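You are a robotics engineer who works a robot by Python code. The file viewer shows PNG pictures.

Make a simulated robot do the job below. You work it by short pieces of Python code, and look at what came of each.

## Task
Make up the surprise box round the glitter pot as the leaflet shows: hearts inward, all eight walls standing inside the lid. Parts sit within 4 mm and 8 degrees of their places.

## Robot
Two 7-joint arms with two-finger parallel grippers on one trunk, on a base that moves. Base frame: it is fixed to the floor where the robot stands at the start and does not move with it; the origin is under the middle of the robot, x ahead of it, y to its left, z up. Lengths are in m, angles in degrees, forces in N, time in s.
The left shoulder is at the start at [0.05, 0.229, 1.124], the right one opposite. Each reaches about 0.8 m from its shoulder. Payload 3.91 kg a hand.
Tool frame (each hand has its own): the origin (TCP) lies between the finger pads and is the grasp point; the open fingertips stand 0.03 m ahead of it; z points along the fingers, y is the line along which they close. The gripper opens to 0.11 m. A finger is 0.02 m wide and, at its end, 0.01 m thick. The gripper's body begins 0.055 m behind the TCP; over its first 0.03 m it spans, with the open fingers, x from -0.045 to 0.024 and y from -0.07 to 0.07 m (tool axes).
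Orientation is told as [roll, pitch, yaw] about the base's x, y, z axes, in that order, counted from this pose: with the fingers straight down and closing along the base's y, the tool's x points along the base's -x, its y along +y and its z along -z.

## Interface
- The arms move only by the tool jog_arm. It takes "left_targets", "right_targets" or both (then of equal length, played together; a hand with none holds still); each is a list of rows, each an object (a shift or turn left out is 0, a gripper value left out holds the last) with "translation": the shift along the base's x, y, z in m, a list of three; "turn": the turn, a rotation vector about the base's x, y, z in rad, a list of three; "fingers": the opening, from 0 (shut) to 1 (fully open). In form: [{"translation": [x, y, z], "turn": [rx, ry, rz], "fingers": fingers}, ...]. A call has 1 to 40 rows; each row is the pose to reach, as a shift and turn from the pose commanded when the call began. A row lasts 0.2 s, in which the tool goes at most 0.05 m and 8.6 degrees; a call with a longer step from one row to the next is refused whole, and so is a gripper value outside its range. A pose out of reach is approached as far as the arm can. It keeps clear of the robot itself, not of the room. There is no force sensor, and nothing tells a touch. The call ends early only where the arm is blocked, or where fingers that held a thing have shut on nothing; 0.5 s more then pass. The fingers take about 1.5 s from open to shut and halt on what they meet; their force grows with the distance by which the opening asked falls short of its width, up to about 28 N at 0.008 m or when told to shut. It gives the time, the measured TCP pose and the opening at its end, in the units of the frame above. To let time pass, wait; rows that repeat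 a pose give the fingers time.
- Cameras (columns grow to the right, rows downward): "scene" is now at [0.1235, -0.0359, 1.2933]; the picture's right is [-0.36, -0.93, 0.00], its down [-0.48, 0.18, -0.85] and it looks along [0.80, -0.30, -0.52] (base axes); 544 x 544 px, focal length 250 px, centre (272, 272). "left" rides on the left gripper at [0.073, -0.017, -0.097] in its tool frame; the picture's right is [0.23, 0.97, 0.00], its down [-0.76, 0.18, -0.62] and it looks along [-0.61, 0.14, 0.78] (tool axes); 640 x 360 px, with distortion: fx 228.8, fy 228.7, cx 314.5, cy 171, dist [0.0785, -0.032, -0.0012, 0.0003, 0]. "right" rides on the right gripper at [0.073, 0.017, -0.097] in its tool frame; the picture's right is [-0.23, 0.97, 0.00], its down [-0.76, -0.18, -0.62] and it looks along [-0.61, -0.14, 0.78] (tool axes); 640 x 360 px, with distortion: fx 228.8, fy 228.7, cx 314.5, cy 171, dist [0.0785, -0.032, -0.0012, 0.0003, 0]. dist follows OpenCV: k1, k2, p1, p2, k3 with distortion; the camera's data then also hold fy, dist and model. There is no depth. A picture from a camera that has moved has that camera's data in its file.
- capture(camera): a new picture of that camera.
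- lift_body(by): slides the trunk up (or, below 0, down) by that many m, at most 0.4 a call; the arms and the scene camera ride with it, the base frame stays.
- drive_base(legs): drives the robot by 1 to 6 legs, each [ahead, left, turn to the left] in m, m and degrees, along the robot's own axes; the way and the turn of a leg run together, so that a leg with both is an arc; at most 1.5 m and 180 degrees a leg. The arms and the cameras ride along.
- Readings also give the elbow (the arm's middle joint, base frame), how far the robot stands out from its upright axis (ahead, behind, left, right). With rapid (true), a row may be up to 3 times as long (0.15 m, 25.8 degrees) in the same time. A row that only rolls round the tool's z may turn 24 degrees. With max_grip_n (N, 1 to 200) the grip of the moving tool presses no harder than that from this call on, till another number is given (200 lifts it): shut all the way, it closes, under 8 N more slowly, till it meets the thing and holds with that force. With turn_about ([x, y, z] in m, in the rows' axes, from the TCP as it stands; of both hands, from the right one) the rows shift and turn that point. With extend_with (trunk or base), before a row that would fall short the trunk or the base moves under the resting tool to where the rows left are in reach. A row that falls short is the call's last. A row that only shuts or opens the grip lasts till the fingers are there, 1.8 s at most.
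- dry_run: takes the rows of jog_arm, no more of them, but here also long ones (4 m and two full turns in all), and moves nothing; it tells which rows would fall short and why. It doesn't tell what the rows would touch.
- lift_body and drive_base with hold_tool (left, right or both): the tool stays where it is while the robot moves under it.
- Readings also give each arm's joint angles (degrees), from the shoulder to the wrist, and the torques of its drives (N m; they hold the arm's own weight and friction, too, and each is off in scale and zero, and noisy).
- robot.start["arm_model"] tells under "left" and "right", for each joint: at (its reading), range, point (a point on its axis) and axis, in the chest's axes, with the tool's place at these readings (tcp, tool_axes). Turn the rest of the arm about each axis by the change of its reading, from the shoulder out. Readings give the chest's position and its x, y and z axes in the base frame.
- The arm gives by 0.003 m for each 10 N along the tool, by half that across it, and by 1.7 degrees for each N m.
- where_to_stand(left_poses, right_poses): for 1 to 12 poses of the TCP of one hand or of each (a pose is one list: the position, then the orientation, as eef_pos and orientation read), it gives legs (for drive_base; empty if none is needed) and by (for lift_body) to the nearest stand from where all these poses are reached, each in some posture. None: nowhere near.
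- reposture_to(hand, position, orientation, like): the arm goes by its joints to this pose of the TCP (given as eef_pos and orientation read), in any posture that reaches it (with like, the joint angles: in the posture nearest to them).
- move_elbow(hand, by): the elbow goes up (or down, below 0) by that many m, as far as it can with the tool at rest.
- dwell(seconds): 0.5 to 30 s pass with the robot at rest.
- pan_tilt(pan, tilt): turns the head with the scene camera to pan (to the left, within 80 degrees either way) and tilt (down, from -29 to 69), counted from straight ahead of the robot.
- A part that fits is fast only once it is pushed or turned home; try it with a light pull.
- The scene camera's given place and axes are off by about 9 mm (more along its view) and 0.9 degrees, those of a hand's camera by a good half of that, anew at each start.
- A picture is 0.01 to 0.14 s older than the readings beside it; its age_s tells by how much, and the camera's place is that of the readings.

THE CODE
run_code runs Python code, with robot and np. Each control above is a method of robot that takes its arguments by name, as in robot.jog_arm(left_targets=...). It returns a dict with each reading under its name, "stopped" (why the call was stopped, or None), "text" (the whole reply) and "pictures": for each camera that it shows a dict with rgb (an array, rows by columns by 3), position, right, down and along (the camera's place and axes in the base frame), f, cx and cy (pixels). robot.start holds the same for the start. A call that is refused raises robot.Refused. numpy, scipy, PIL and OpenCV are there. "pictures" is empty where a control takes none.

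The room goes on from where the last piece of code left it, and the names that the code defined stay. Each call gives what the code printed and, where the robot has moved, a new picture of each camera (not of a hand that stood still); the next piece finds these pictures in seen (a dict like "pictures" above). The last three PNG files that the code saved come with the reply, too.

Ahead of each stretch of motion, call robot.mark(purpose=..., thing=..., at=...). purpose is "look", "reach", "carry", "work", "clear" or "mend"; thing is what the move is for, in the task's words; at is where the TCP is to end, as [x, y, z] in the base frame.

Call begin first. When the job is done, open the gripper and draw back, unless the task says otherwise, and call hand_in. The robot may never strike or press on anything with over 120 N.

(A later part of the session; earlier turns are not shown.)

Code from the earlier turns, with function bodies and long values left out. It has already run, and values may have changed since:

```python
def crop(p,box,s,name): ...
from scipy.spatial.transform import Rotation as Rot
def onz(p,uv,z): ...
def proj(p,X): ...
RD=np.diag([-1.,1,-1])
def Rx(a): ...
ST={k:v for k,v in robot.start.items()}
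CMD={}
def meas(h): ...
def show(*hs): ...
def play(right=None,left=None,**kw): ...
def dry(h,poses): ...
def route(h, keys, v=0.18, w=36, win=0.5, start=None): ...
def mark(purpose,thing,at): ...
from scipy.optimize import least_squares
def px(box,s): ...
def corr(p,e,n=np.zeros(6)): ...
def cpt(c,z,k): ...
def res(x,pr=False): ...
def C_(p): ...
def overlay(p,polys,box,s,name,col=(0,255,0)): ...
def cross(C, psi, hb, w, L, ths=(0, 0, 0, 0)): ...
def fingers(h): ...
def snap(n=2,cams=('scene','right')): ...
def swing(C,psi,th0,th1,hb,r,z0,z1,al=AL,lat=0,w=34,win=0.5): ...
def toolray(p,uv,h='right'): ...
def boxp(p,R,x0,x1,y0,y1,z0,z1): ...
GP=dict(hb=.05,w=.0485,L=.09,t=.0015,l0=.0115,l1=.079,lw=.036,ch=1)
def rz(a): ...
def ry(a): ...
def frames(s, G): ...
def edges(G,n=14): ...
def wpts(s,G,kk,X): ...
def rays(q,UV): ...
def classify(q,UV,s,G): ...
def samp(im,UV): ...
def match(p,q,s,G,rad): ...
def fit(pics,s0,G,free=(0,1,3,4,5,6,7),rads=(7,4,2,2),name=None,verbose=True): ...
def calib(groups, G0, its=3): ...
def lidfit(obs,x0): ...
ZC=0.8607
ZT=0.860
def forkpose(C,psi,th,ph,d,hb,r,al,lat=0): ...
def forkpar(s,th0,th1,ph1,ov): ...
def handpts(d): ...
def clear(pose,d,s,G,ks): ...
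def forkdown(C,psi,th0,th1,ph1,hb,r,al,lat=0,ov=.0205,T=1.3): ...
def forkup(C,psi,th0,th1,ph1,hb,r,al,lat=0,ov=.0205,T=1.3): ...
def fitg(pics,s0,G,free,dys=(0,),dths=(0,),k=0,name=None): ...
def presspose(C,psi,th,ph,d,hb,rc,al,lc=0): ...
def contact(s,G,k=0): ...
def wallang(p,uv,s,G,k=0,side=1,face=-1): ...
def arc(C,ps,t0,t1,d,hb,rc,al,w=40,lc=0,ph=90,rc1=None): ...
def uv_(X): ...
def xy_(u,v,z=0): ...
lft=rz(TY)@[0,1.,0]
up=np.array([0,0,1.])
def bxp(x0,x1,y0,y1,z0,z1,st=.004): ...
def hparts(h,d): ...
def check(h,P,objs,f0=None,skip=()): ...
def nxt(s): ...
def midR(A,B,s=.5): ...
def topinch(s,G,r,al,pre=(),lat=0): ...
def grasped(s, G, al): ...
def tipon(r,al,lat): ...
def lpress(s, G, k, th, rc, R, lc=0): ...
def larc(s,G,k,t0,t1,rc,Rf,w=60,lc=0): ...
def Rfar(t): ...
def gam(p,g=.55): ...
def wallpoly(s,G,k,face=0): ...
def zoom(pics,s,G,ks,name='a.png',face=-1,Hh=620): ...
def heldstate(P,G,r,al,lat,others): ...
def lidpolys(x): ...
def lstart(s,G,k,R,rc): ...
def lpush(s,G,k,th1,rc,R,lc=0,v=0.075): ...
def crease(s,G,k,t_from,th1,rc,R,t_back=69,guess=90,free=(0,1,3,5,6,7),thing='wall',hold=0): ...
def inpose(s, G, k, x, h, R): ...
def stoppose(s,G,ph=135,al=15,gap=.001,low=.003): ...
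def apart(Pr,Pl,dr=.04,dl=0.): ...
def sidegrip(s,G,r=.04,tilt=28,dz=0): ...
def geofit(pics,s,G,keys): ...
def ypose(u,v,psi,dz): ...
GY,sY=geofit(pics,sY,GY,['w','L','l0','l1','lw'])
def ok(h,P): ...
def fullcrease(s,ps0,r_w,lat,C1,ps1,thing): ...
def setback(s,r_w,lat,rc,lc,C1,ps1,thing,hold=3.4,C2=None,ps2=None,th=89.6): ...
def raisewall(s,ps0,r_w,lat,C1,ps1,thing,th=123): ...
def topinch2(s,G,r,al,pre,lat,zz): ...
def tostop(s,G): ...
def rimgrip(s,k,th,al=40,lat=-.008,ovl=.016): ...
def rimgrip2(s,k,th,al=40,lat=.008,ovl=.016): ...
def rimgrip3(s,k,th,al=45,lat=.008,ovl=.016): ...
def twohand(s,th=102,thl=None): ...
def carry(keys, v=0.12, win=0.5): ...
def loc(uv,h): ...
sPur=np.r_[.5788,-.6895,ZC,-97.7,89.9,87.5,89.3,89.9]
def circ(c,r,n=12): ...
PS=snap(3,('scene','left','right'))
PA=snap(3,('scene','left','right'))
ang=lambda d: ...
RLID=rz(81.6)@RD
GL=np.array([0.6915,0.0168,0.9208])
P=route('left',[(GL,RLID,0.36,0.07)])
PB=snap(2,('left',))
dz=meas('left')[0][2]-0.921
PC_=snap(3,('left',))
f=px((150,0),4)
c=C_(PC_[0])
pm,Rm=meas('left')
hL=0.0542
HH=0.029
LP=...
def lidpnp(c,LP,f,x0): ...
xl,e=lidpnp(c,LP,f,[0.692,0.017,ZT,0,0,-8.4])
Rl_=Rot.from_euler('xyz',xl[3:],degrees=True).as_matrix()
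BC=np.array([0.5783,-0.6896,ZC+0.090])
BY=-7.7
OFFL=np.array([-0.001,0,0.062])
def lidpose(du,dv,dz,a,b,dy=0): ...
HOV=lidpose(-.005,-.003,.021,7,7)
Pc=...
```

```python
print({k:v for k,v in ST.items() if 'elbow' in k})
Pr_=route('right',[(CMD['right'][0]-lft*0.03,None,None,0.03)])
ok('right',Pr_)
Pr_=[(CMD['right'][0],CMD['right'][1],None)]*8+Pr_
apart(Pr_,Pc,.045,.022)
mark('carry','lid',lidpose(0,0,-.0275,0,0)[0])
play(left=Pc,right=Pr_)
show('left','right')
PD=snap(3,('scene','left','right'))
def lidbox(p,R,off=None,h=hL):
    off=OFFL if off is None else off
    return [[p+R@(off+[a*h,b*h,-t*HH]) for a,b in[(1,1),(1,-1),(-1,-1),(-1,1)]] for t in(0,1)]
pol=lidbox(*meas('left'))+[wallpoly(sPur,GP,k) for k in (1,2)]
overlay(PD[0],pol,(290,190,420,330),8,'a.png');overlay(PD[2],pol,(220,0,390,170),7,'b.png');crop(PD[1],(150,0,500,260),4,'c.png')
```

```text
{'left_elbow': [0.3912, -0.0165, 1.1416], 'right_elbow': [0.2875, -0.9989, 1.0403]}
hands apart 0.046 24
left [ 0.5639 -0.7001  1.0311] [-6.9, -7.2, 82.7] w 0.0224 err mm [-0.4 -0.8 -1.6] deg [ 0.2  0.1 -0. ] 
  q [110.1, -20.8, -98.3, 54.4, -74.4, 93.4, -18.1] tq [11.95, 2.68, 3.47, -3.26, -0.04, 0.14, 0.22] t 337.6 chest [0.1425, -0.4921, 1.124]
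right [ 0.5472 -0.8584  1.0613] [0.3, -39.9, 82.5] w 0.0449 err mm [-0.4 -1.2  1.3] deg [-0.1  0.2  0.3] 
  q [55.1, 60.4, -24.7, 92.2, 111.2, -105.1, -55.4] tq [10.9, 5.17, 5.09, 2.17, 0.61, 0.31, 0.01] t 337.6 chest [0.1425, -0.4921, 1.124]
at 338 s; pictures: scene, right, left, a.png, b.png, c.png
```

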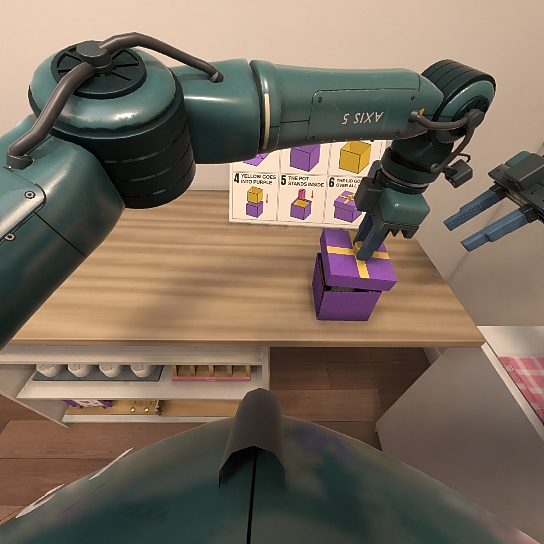

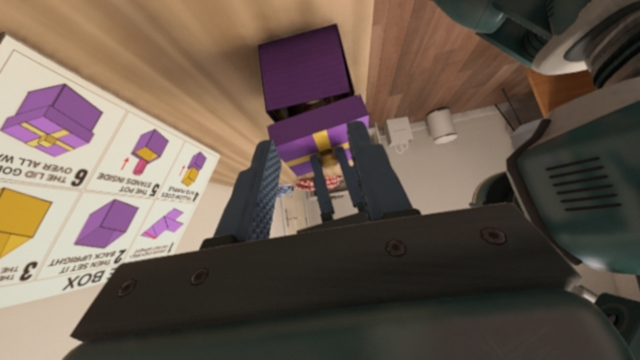

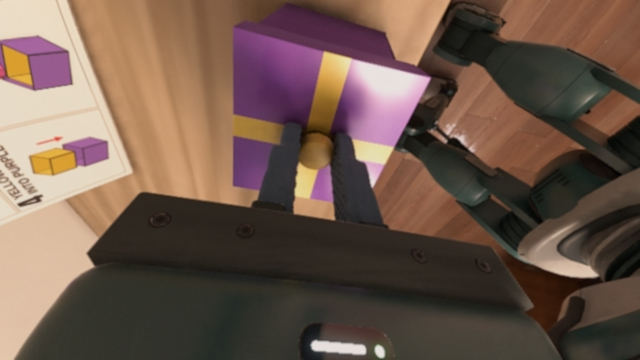

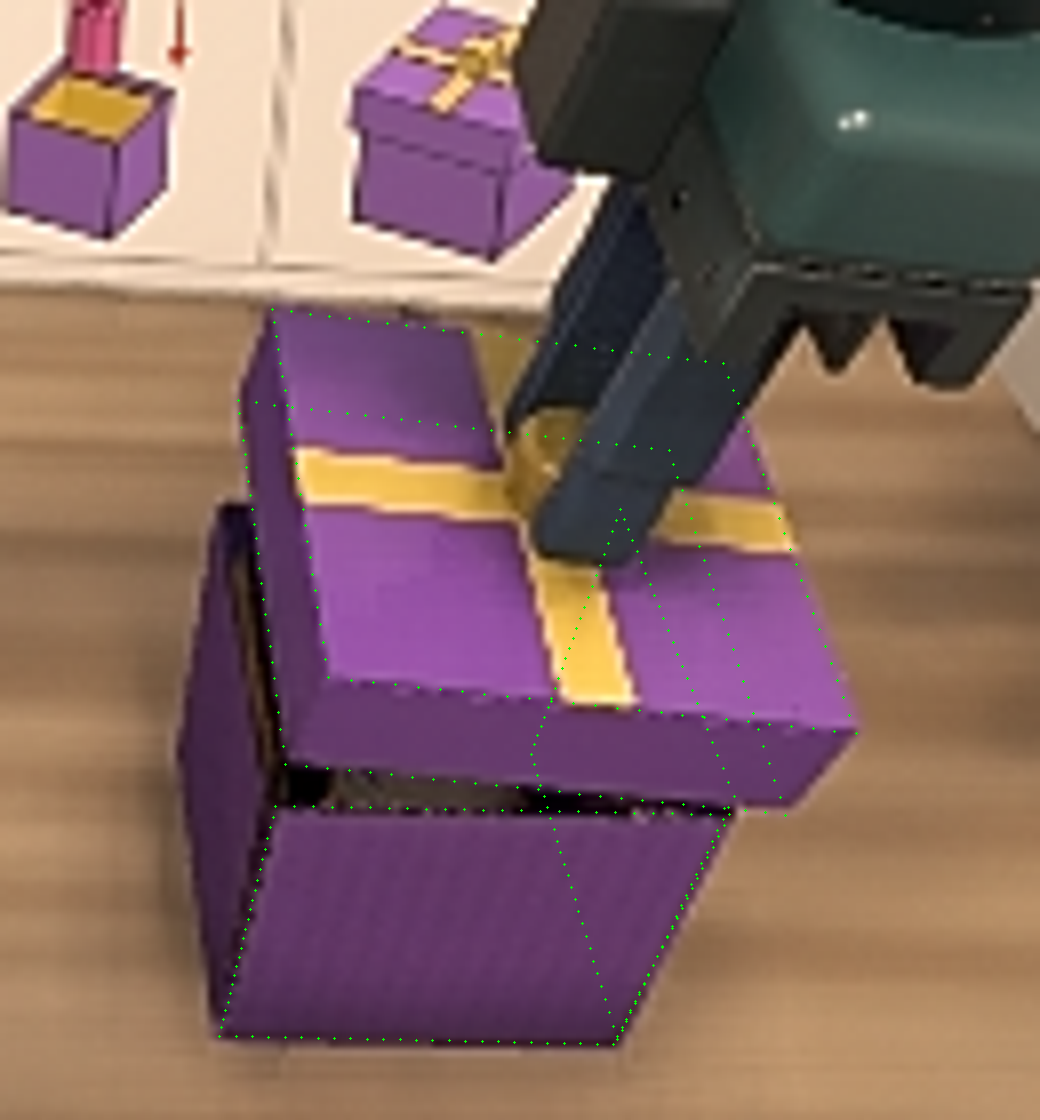

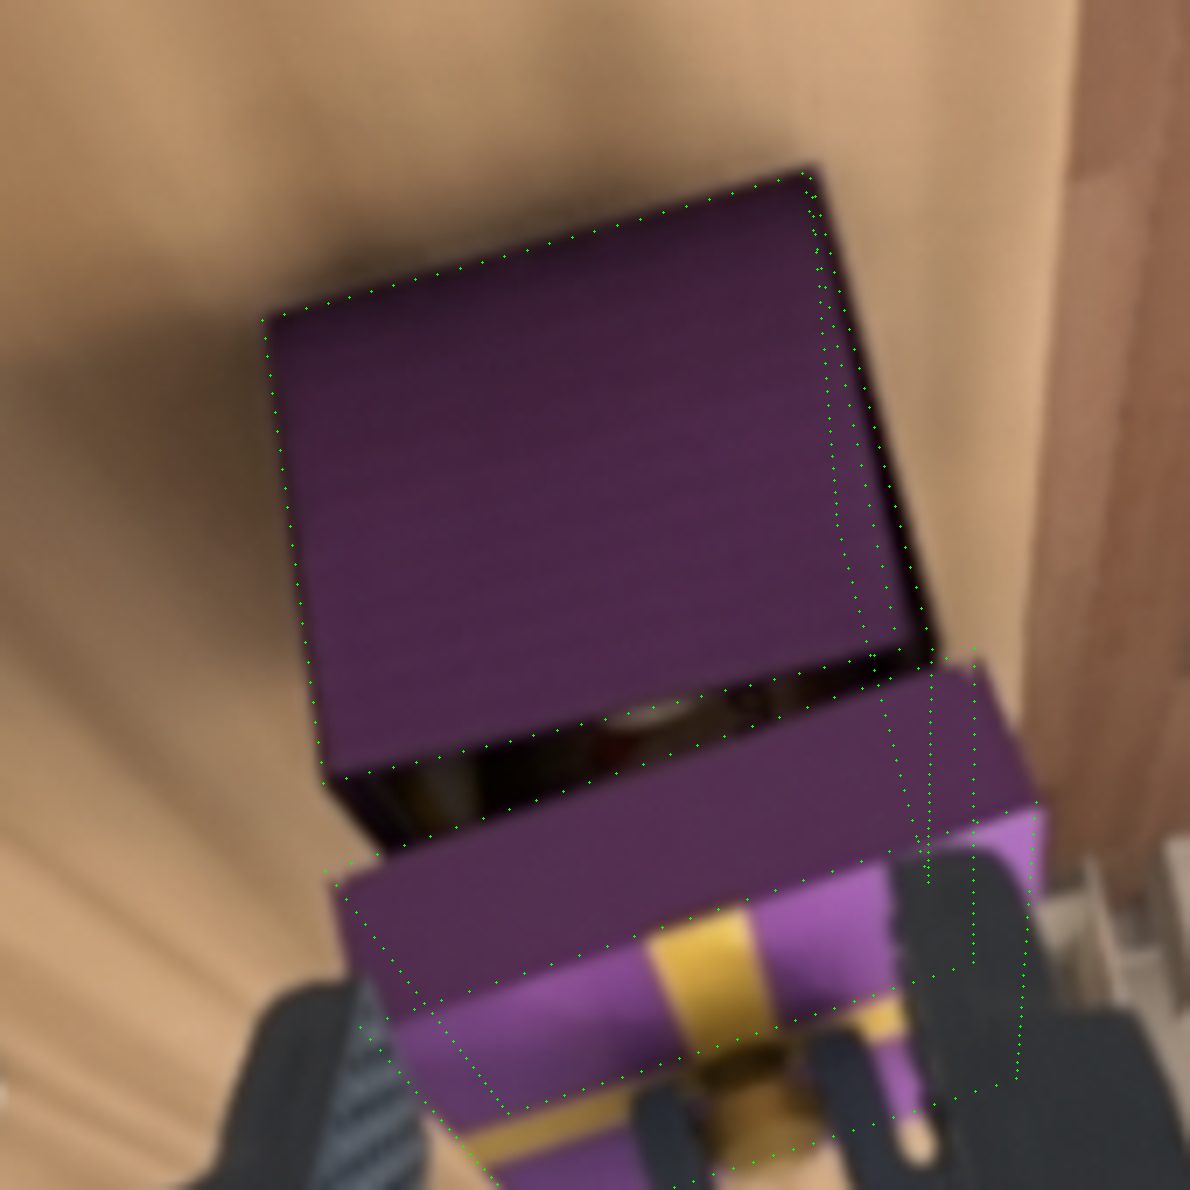

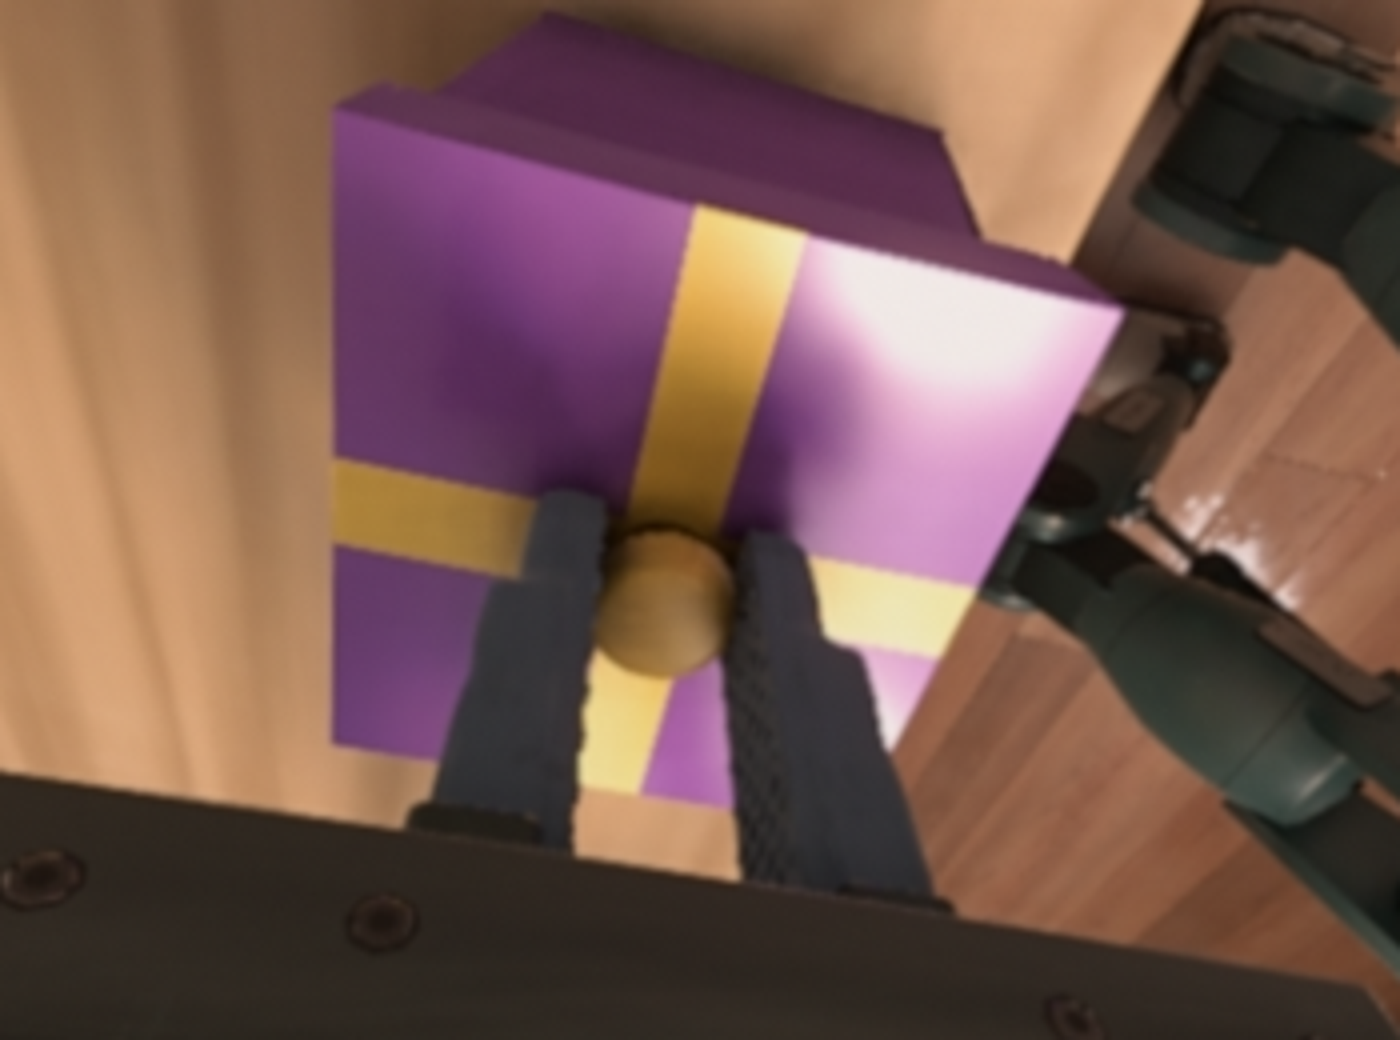

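```python
c=C_(PD[1]);f=px((150,0),4)
xl2,e=lidpnp(c,LP,f,[0.574,-0.69,0.97,7,-7,-7.7]);print(xl2,e)
a_=onz(c,f(543,13),ZC);b_=onz(c,f(943,131),ZC);print(a_,b_,np.linalg.norm(a_-b_),ang(a_-b_))
bc=(a_+b_)/2+rz(BY)@[0,.0508,.09];rel=rz(BY).T@(xl2[:3]-bc);print('lid rel box by left cam',rel)
assert abs(rel[0]+.005)<.0025 and abs(rel[1]+.0038)<.0025
mark('work','lid',lidpose(0,0,-.0275,0,0)[0])
k1=lidpose(-.005,-.003,.005,7,7);k2=lidpose(.0015,.002,.0045,7,7)
P=route('left',[(*k1,0.0,0.025),(*k2,0.0,0.012)],win=0.3)
ok('left',P);play(left=P);show('left')
PE=snap(3,('scene','left','right'))
pol=lidbox(*meas('left'))+[wallpoly(sPur,GP,k) for k in (1,2)]
overlay(PE[0],pol,(290,210,410,330),9,'a.png');overlay(PE[2],pol,(220,0,390,170),7,'b.png');crop(PE[1],(150,0,500,260),4,'c.png')
```

```text
[ 0.5749 -0.6926  0.9721  7.3792 -7.132  -8.2235] 0.2995719559720103
[ 0.6238 -0.7452  0.8607] [ 0.5246 -0.7326  0.8607] 0.09998698655429984 -7.255389942189266
lid rel box by left cam [-0.0055 -0.0048  0.0214]
left [ 0.5706 -0.696   1.0173] [-6.9, -7.2, 82.7] w 0.0224 err mm [-0.8 -0.7  1.1] deg [ 0.2  0.1 -0. ] 
  q [108.5, -19.7, -99.5, 55.5, -75.3, 91.9, -18.1] tq [12.21, 2.24, 3.72, -3.14, 0.07, 0.24, 0.23] t 339.6 chest [0.1425, -0.4921, 1.124]
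at 340 s; pictures: scene, left, a.png, b.png, c.png
```

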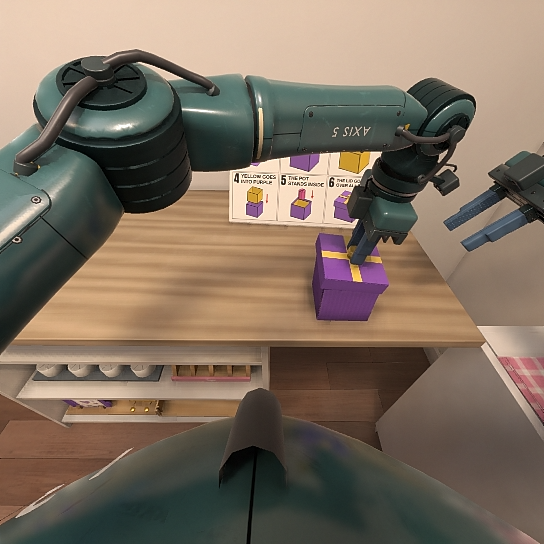

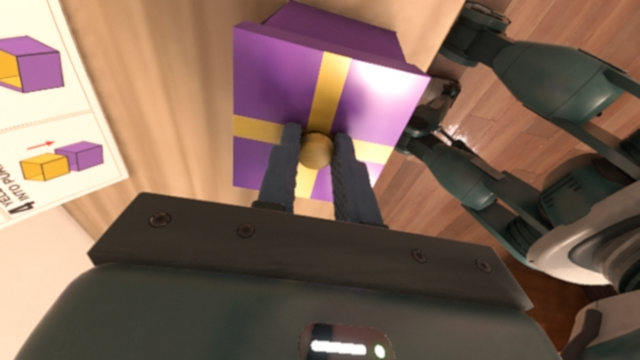

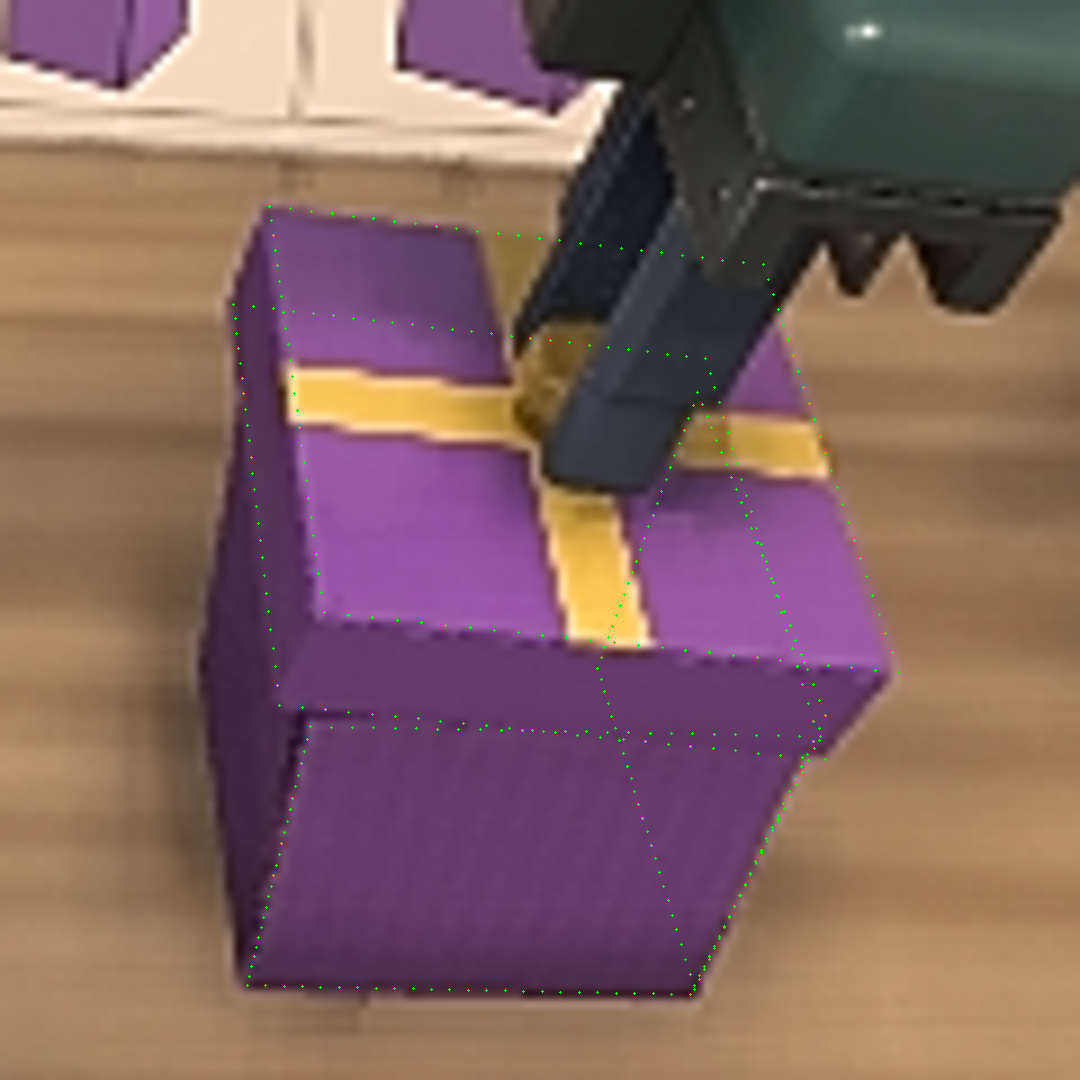

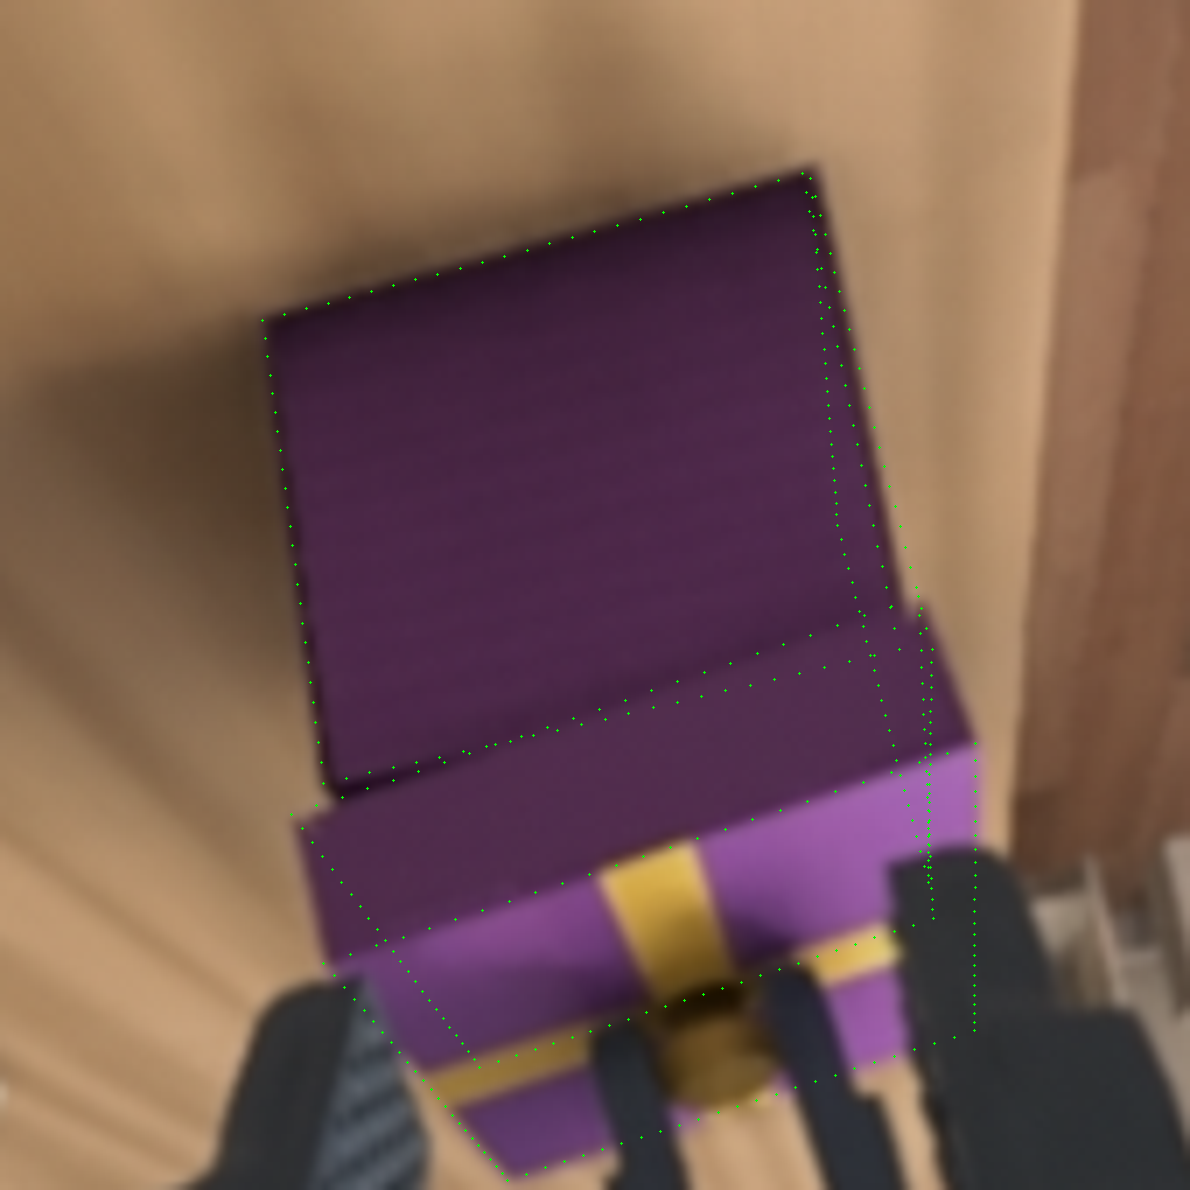

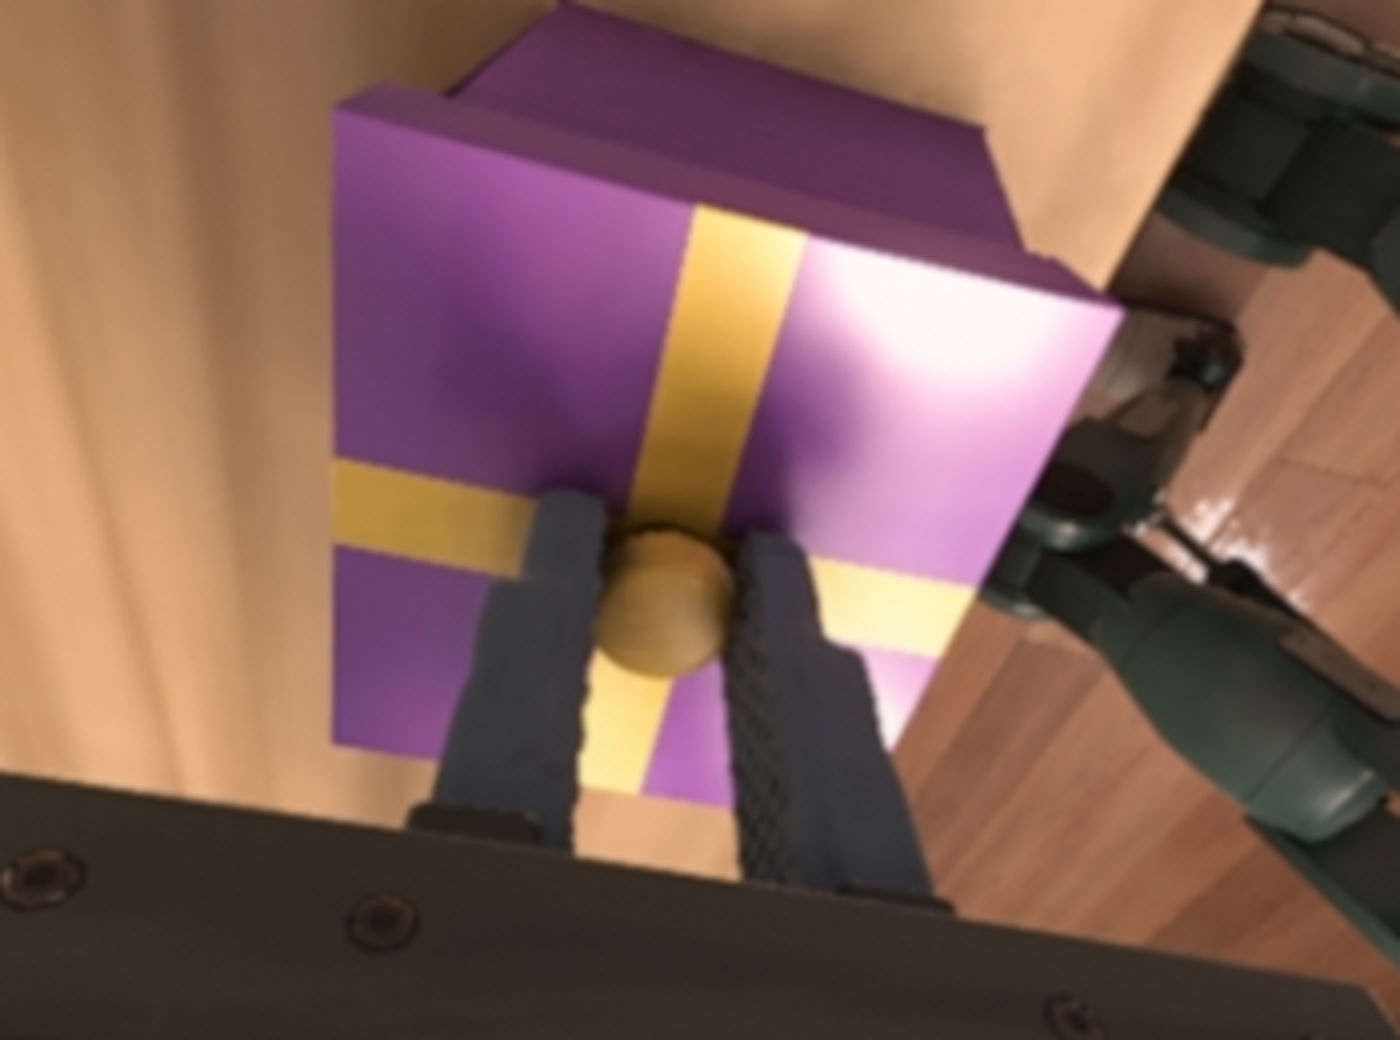

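```python
k3=lidpose(.0015,.0013,-.0085,0,0)
k4=lidpose(.0005,.0003,-.012,0,0)
P=route('left',[(*k3,0.0,0.02),(*k4,0.0,0.015)],win=0.3)
ok('left',P);play(left=P);show('left')
PF=snap(3,('scene','left','right'))
pol=lidbox(*meas('left'))+[wallpoly(sPur,GP,k) for k in (1,2)]
crop(PF[0],(290,210,410,330),9,'a.png');overlay(PF[2],pol,(220,0,390,170),7,'b.png');crop(PF[1],(150,0,500,260),4,'c.png')
```

```text
left [ 0.5794 -0.69    1.0015] [-0.2, -0.1, 82.3] w 0.0224 err mm [0.7 0.4 0.8] deg [ 0.1 -0.2 -0. ] 
  q [104.0, -15.5, -97.2, 55.7, -72.9, 88.8, -21.2] tq [13.24, 1.12, 3.61, -2.4, 0.13, 0.12, 0.23] t 341.3 chest [0.1425, -0.4921, 1.124]
at 341 s; pictures: scene, left, a.png, b.png, c.png
```

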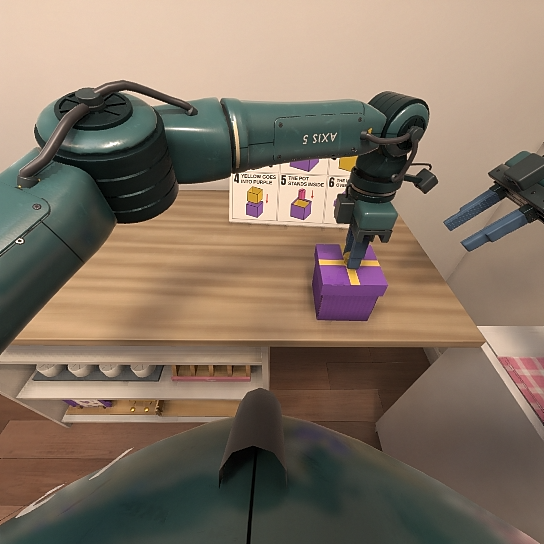

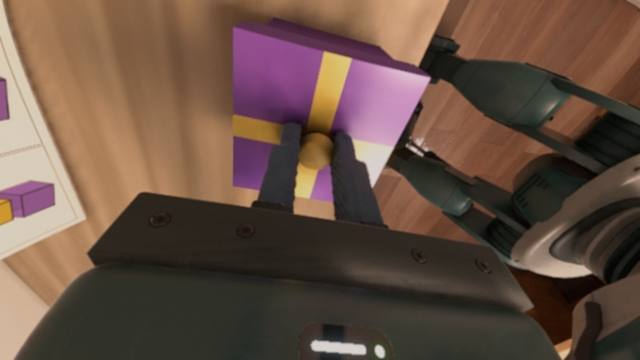

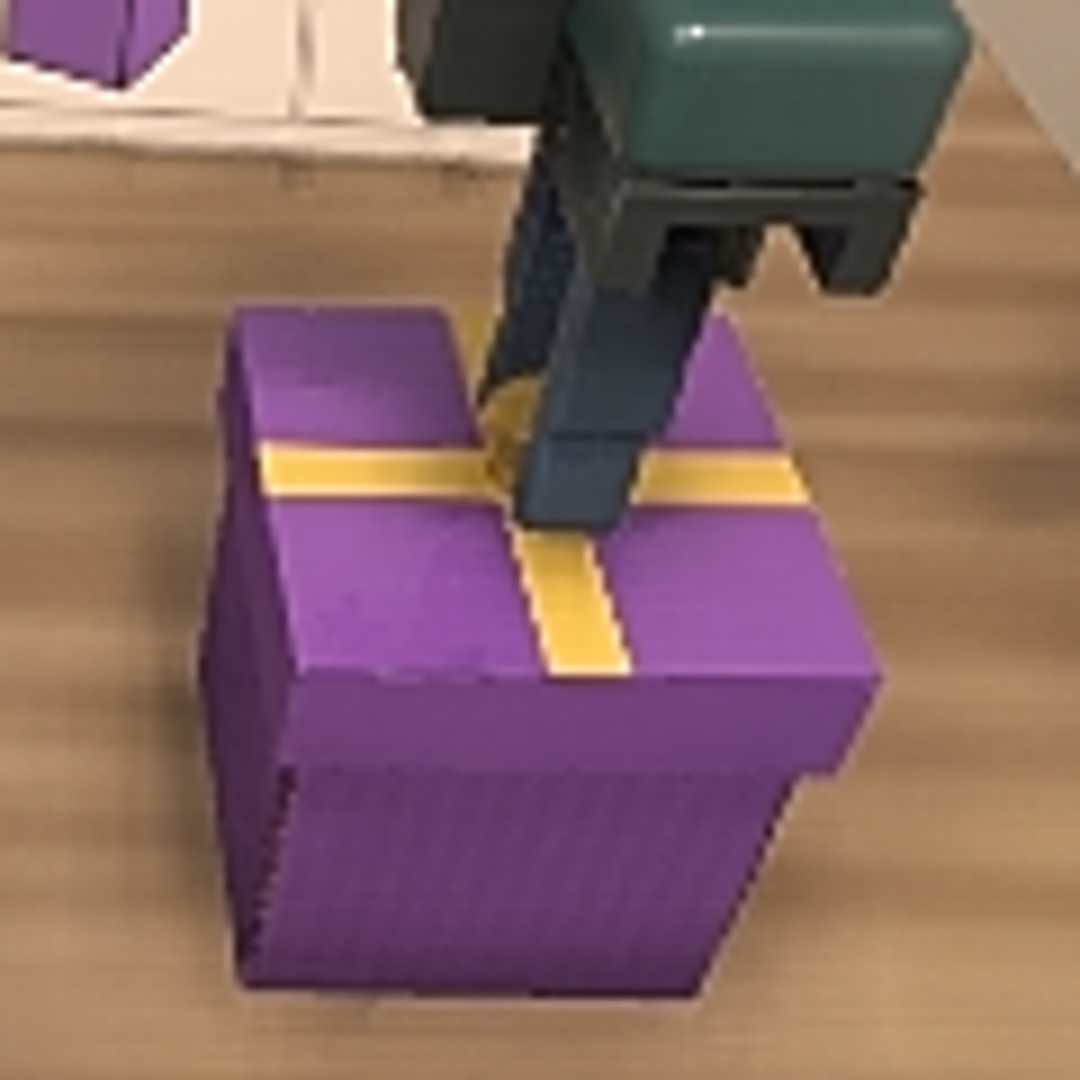

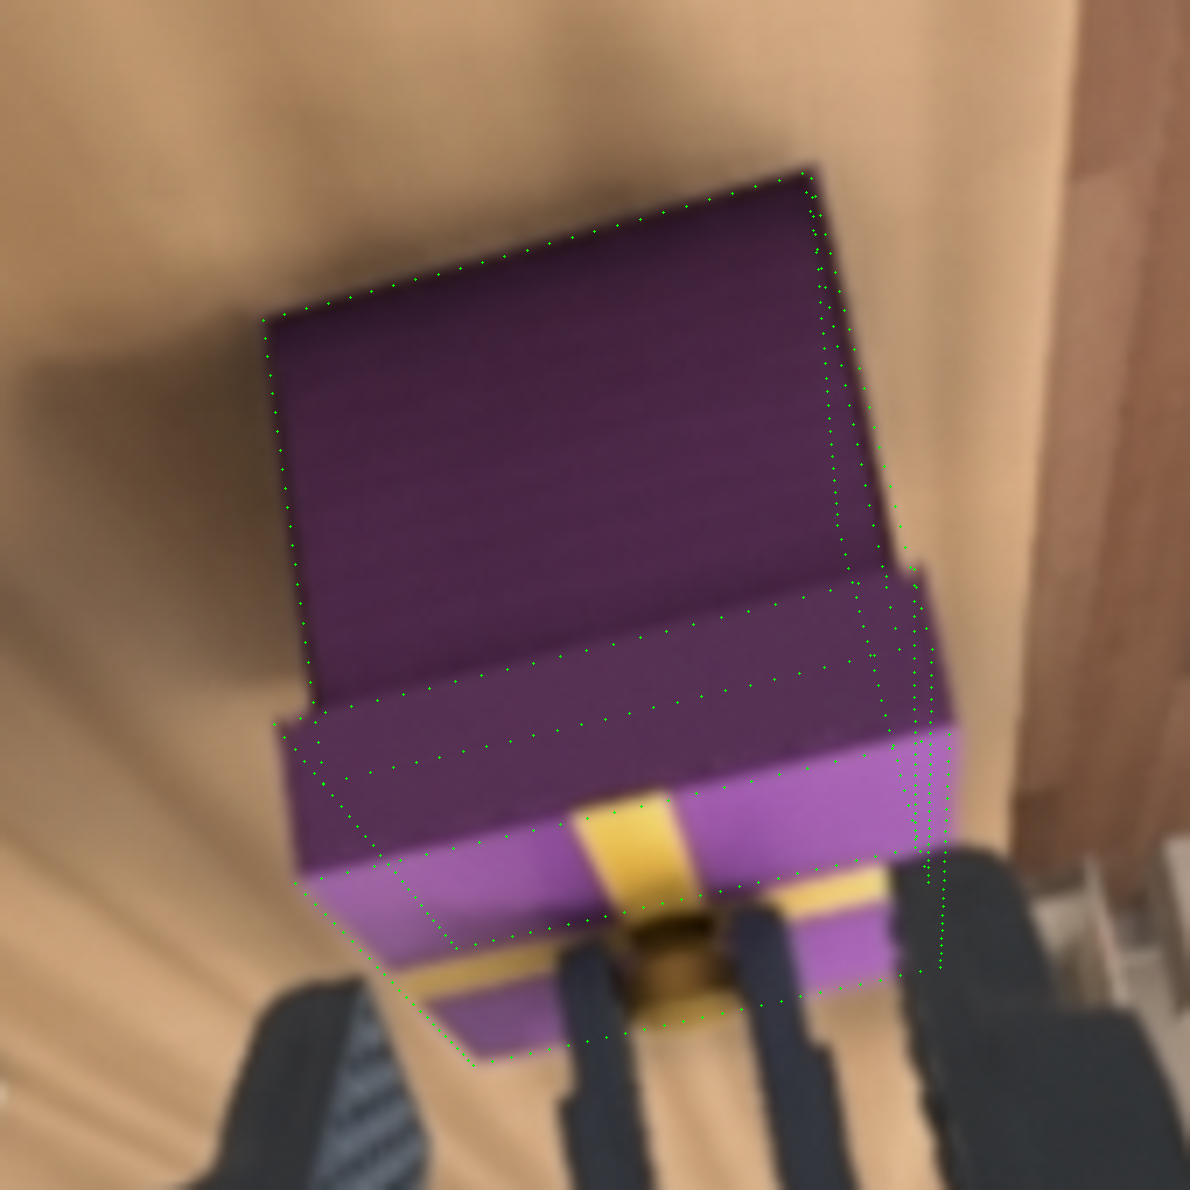

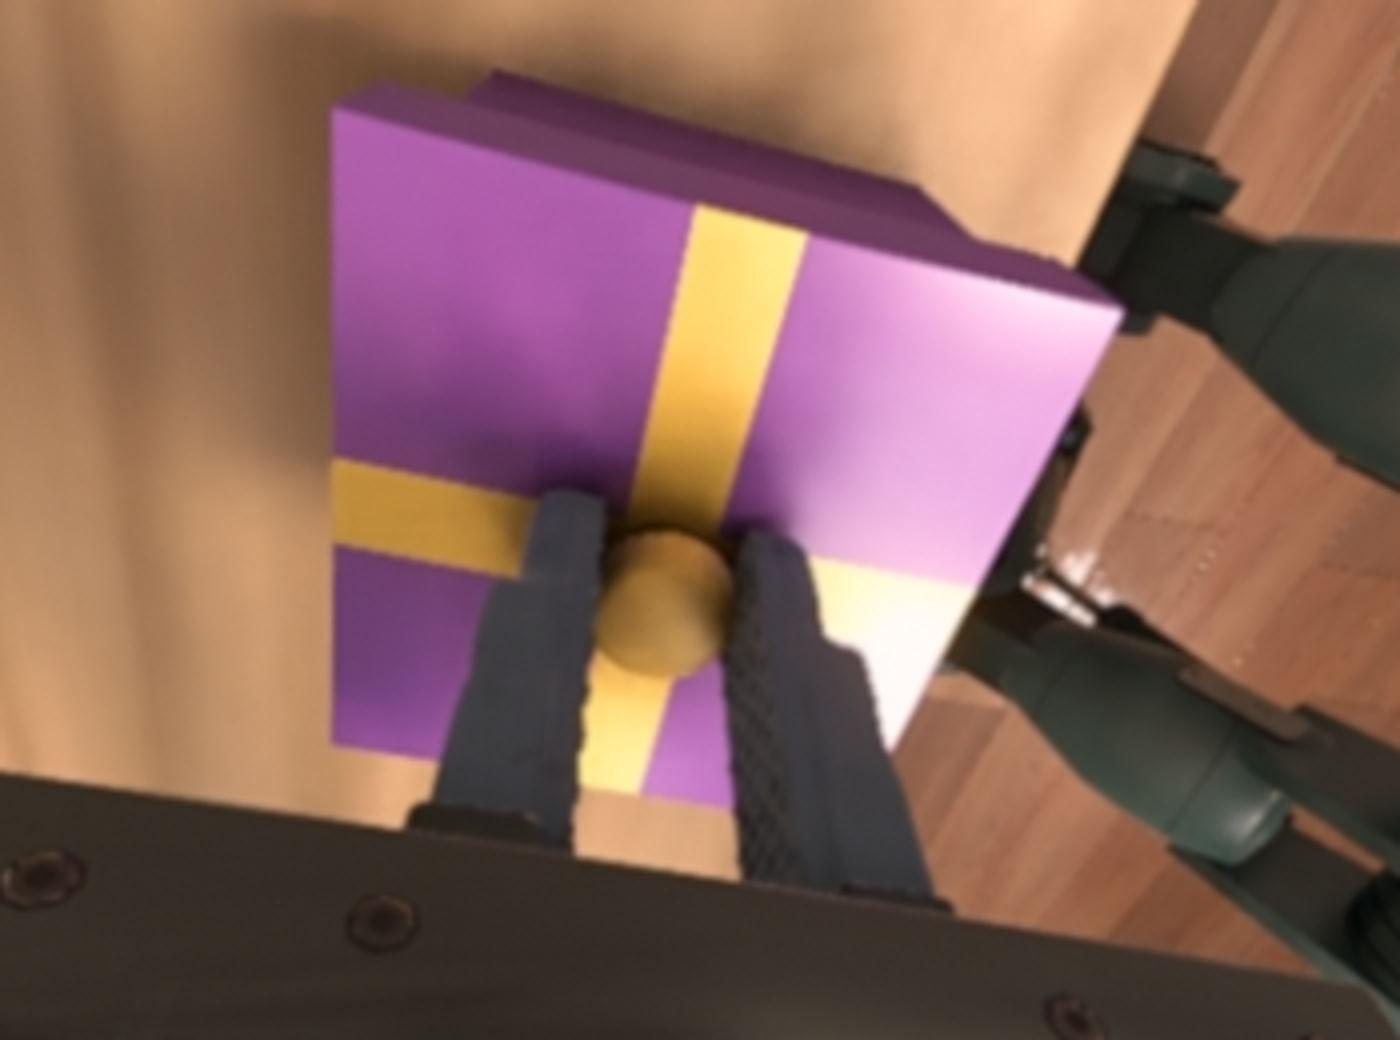

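```python
def tq(n=8):
    o=[]
    for i in range(n):
        r=robot.capture(camera='left');o.append(r['left_joint torques'])
    return np.mean(o,0).round(2)
try: t0_=tq();print(t0_)
except Exception as e: print(e)
k5=lidpose(0,0,-.029,0,0)
P=route('left',[(*k5,0.0,0.018)],win=0.4)
ok('left',P);play(left=P);show('left')
try: print(tq())
except Exception as e: print(e)
PG=snap(3,('scene','left','right'))
pol=lidbox(*meas('left'))+[wallpoly(sPur,GP,k) for k in (1,2)]
overlay(PG[0],pol,(290,210,410,330),9,'a.png');overlay(PG[2],pol,(220,0,390,170),7,'b.png');crop(PG[1],(150,0,500,260),4,'c.png')
```

```text
'left_joint torques'
left [ 0.5786 -0.6901  0.9858] [-0.1, -0.1, 82.3] w 0.0224 err mm [0.4 0.5 2.1] deg [ 0.1 -0.1 -0. ] 
  q [102.6, -15.3, -98.1, 56.8, -73.7, 87.3, -20.5] tq [11.1, 0.25, 3.44, -2.93, 0.27, 0.21, 0.14] t 343.1 chest [0.1425, -0.492, 1.124]
'left_joint torques'
at 343 s; pictures: scene, left, a.png, b.png, c.png
```

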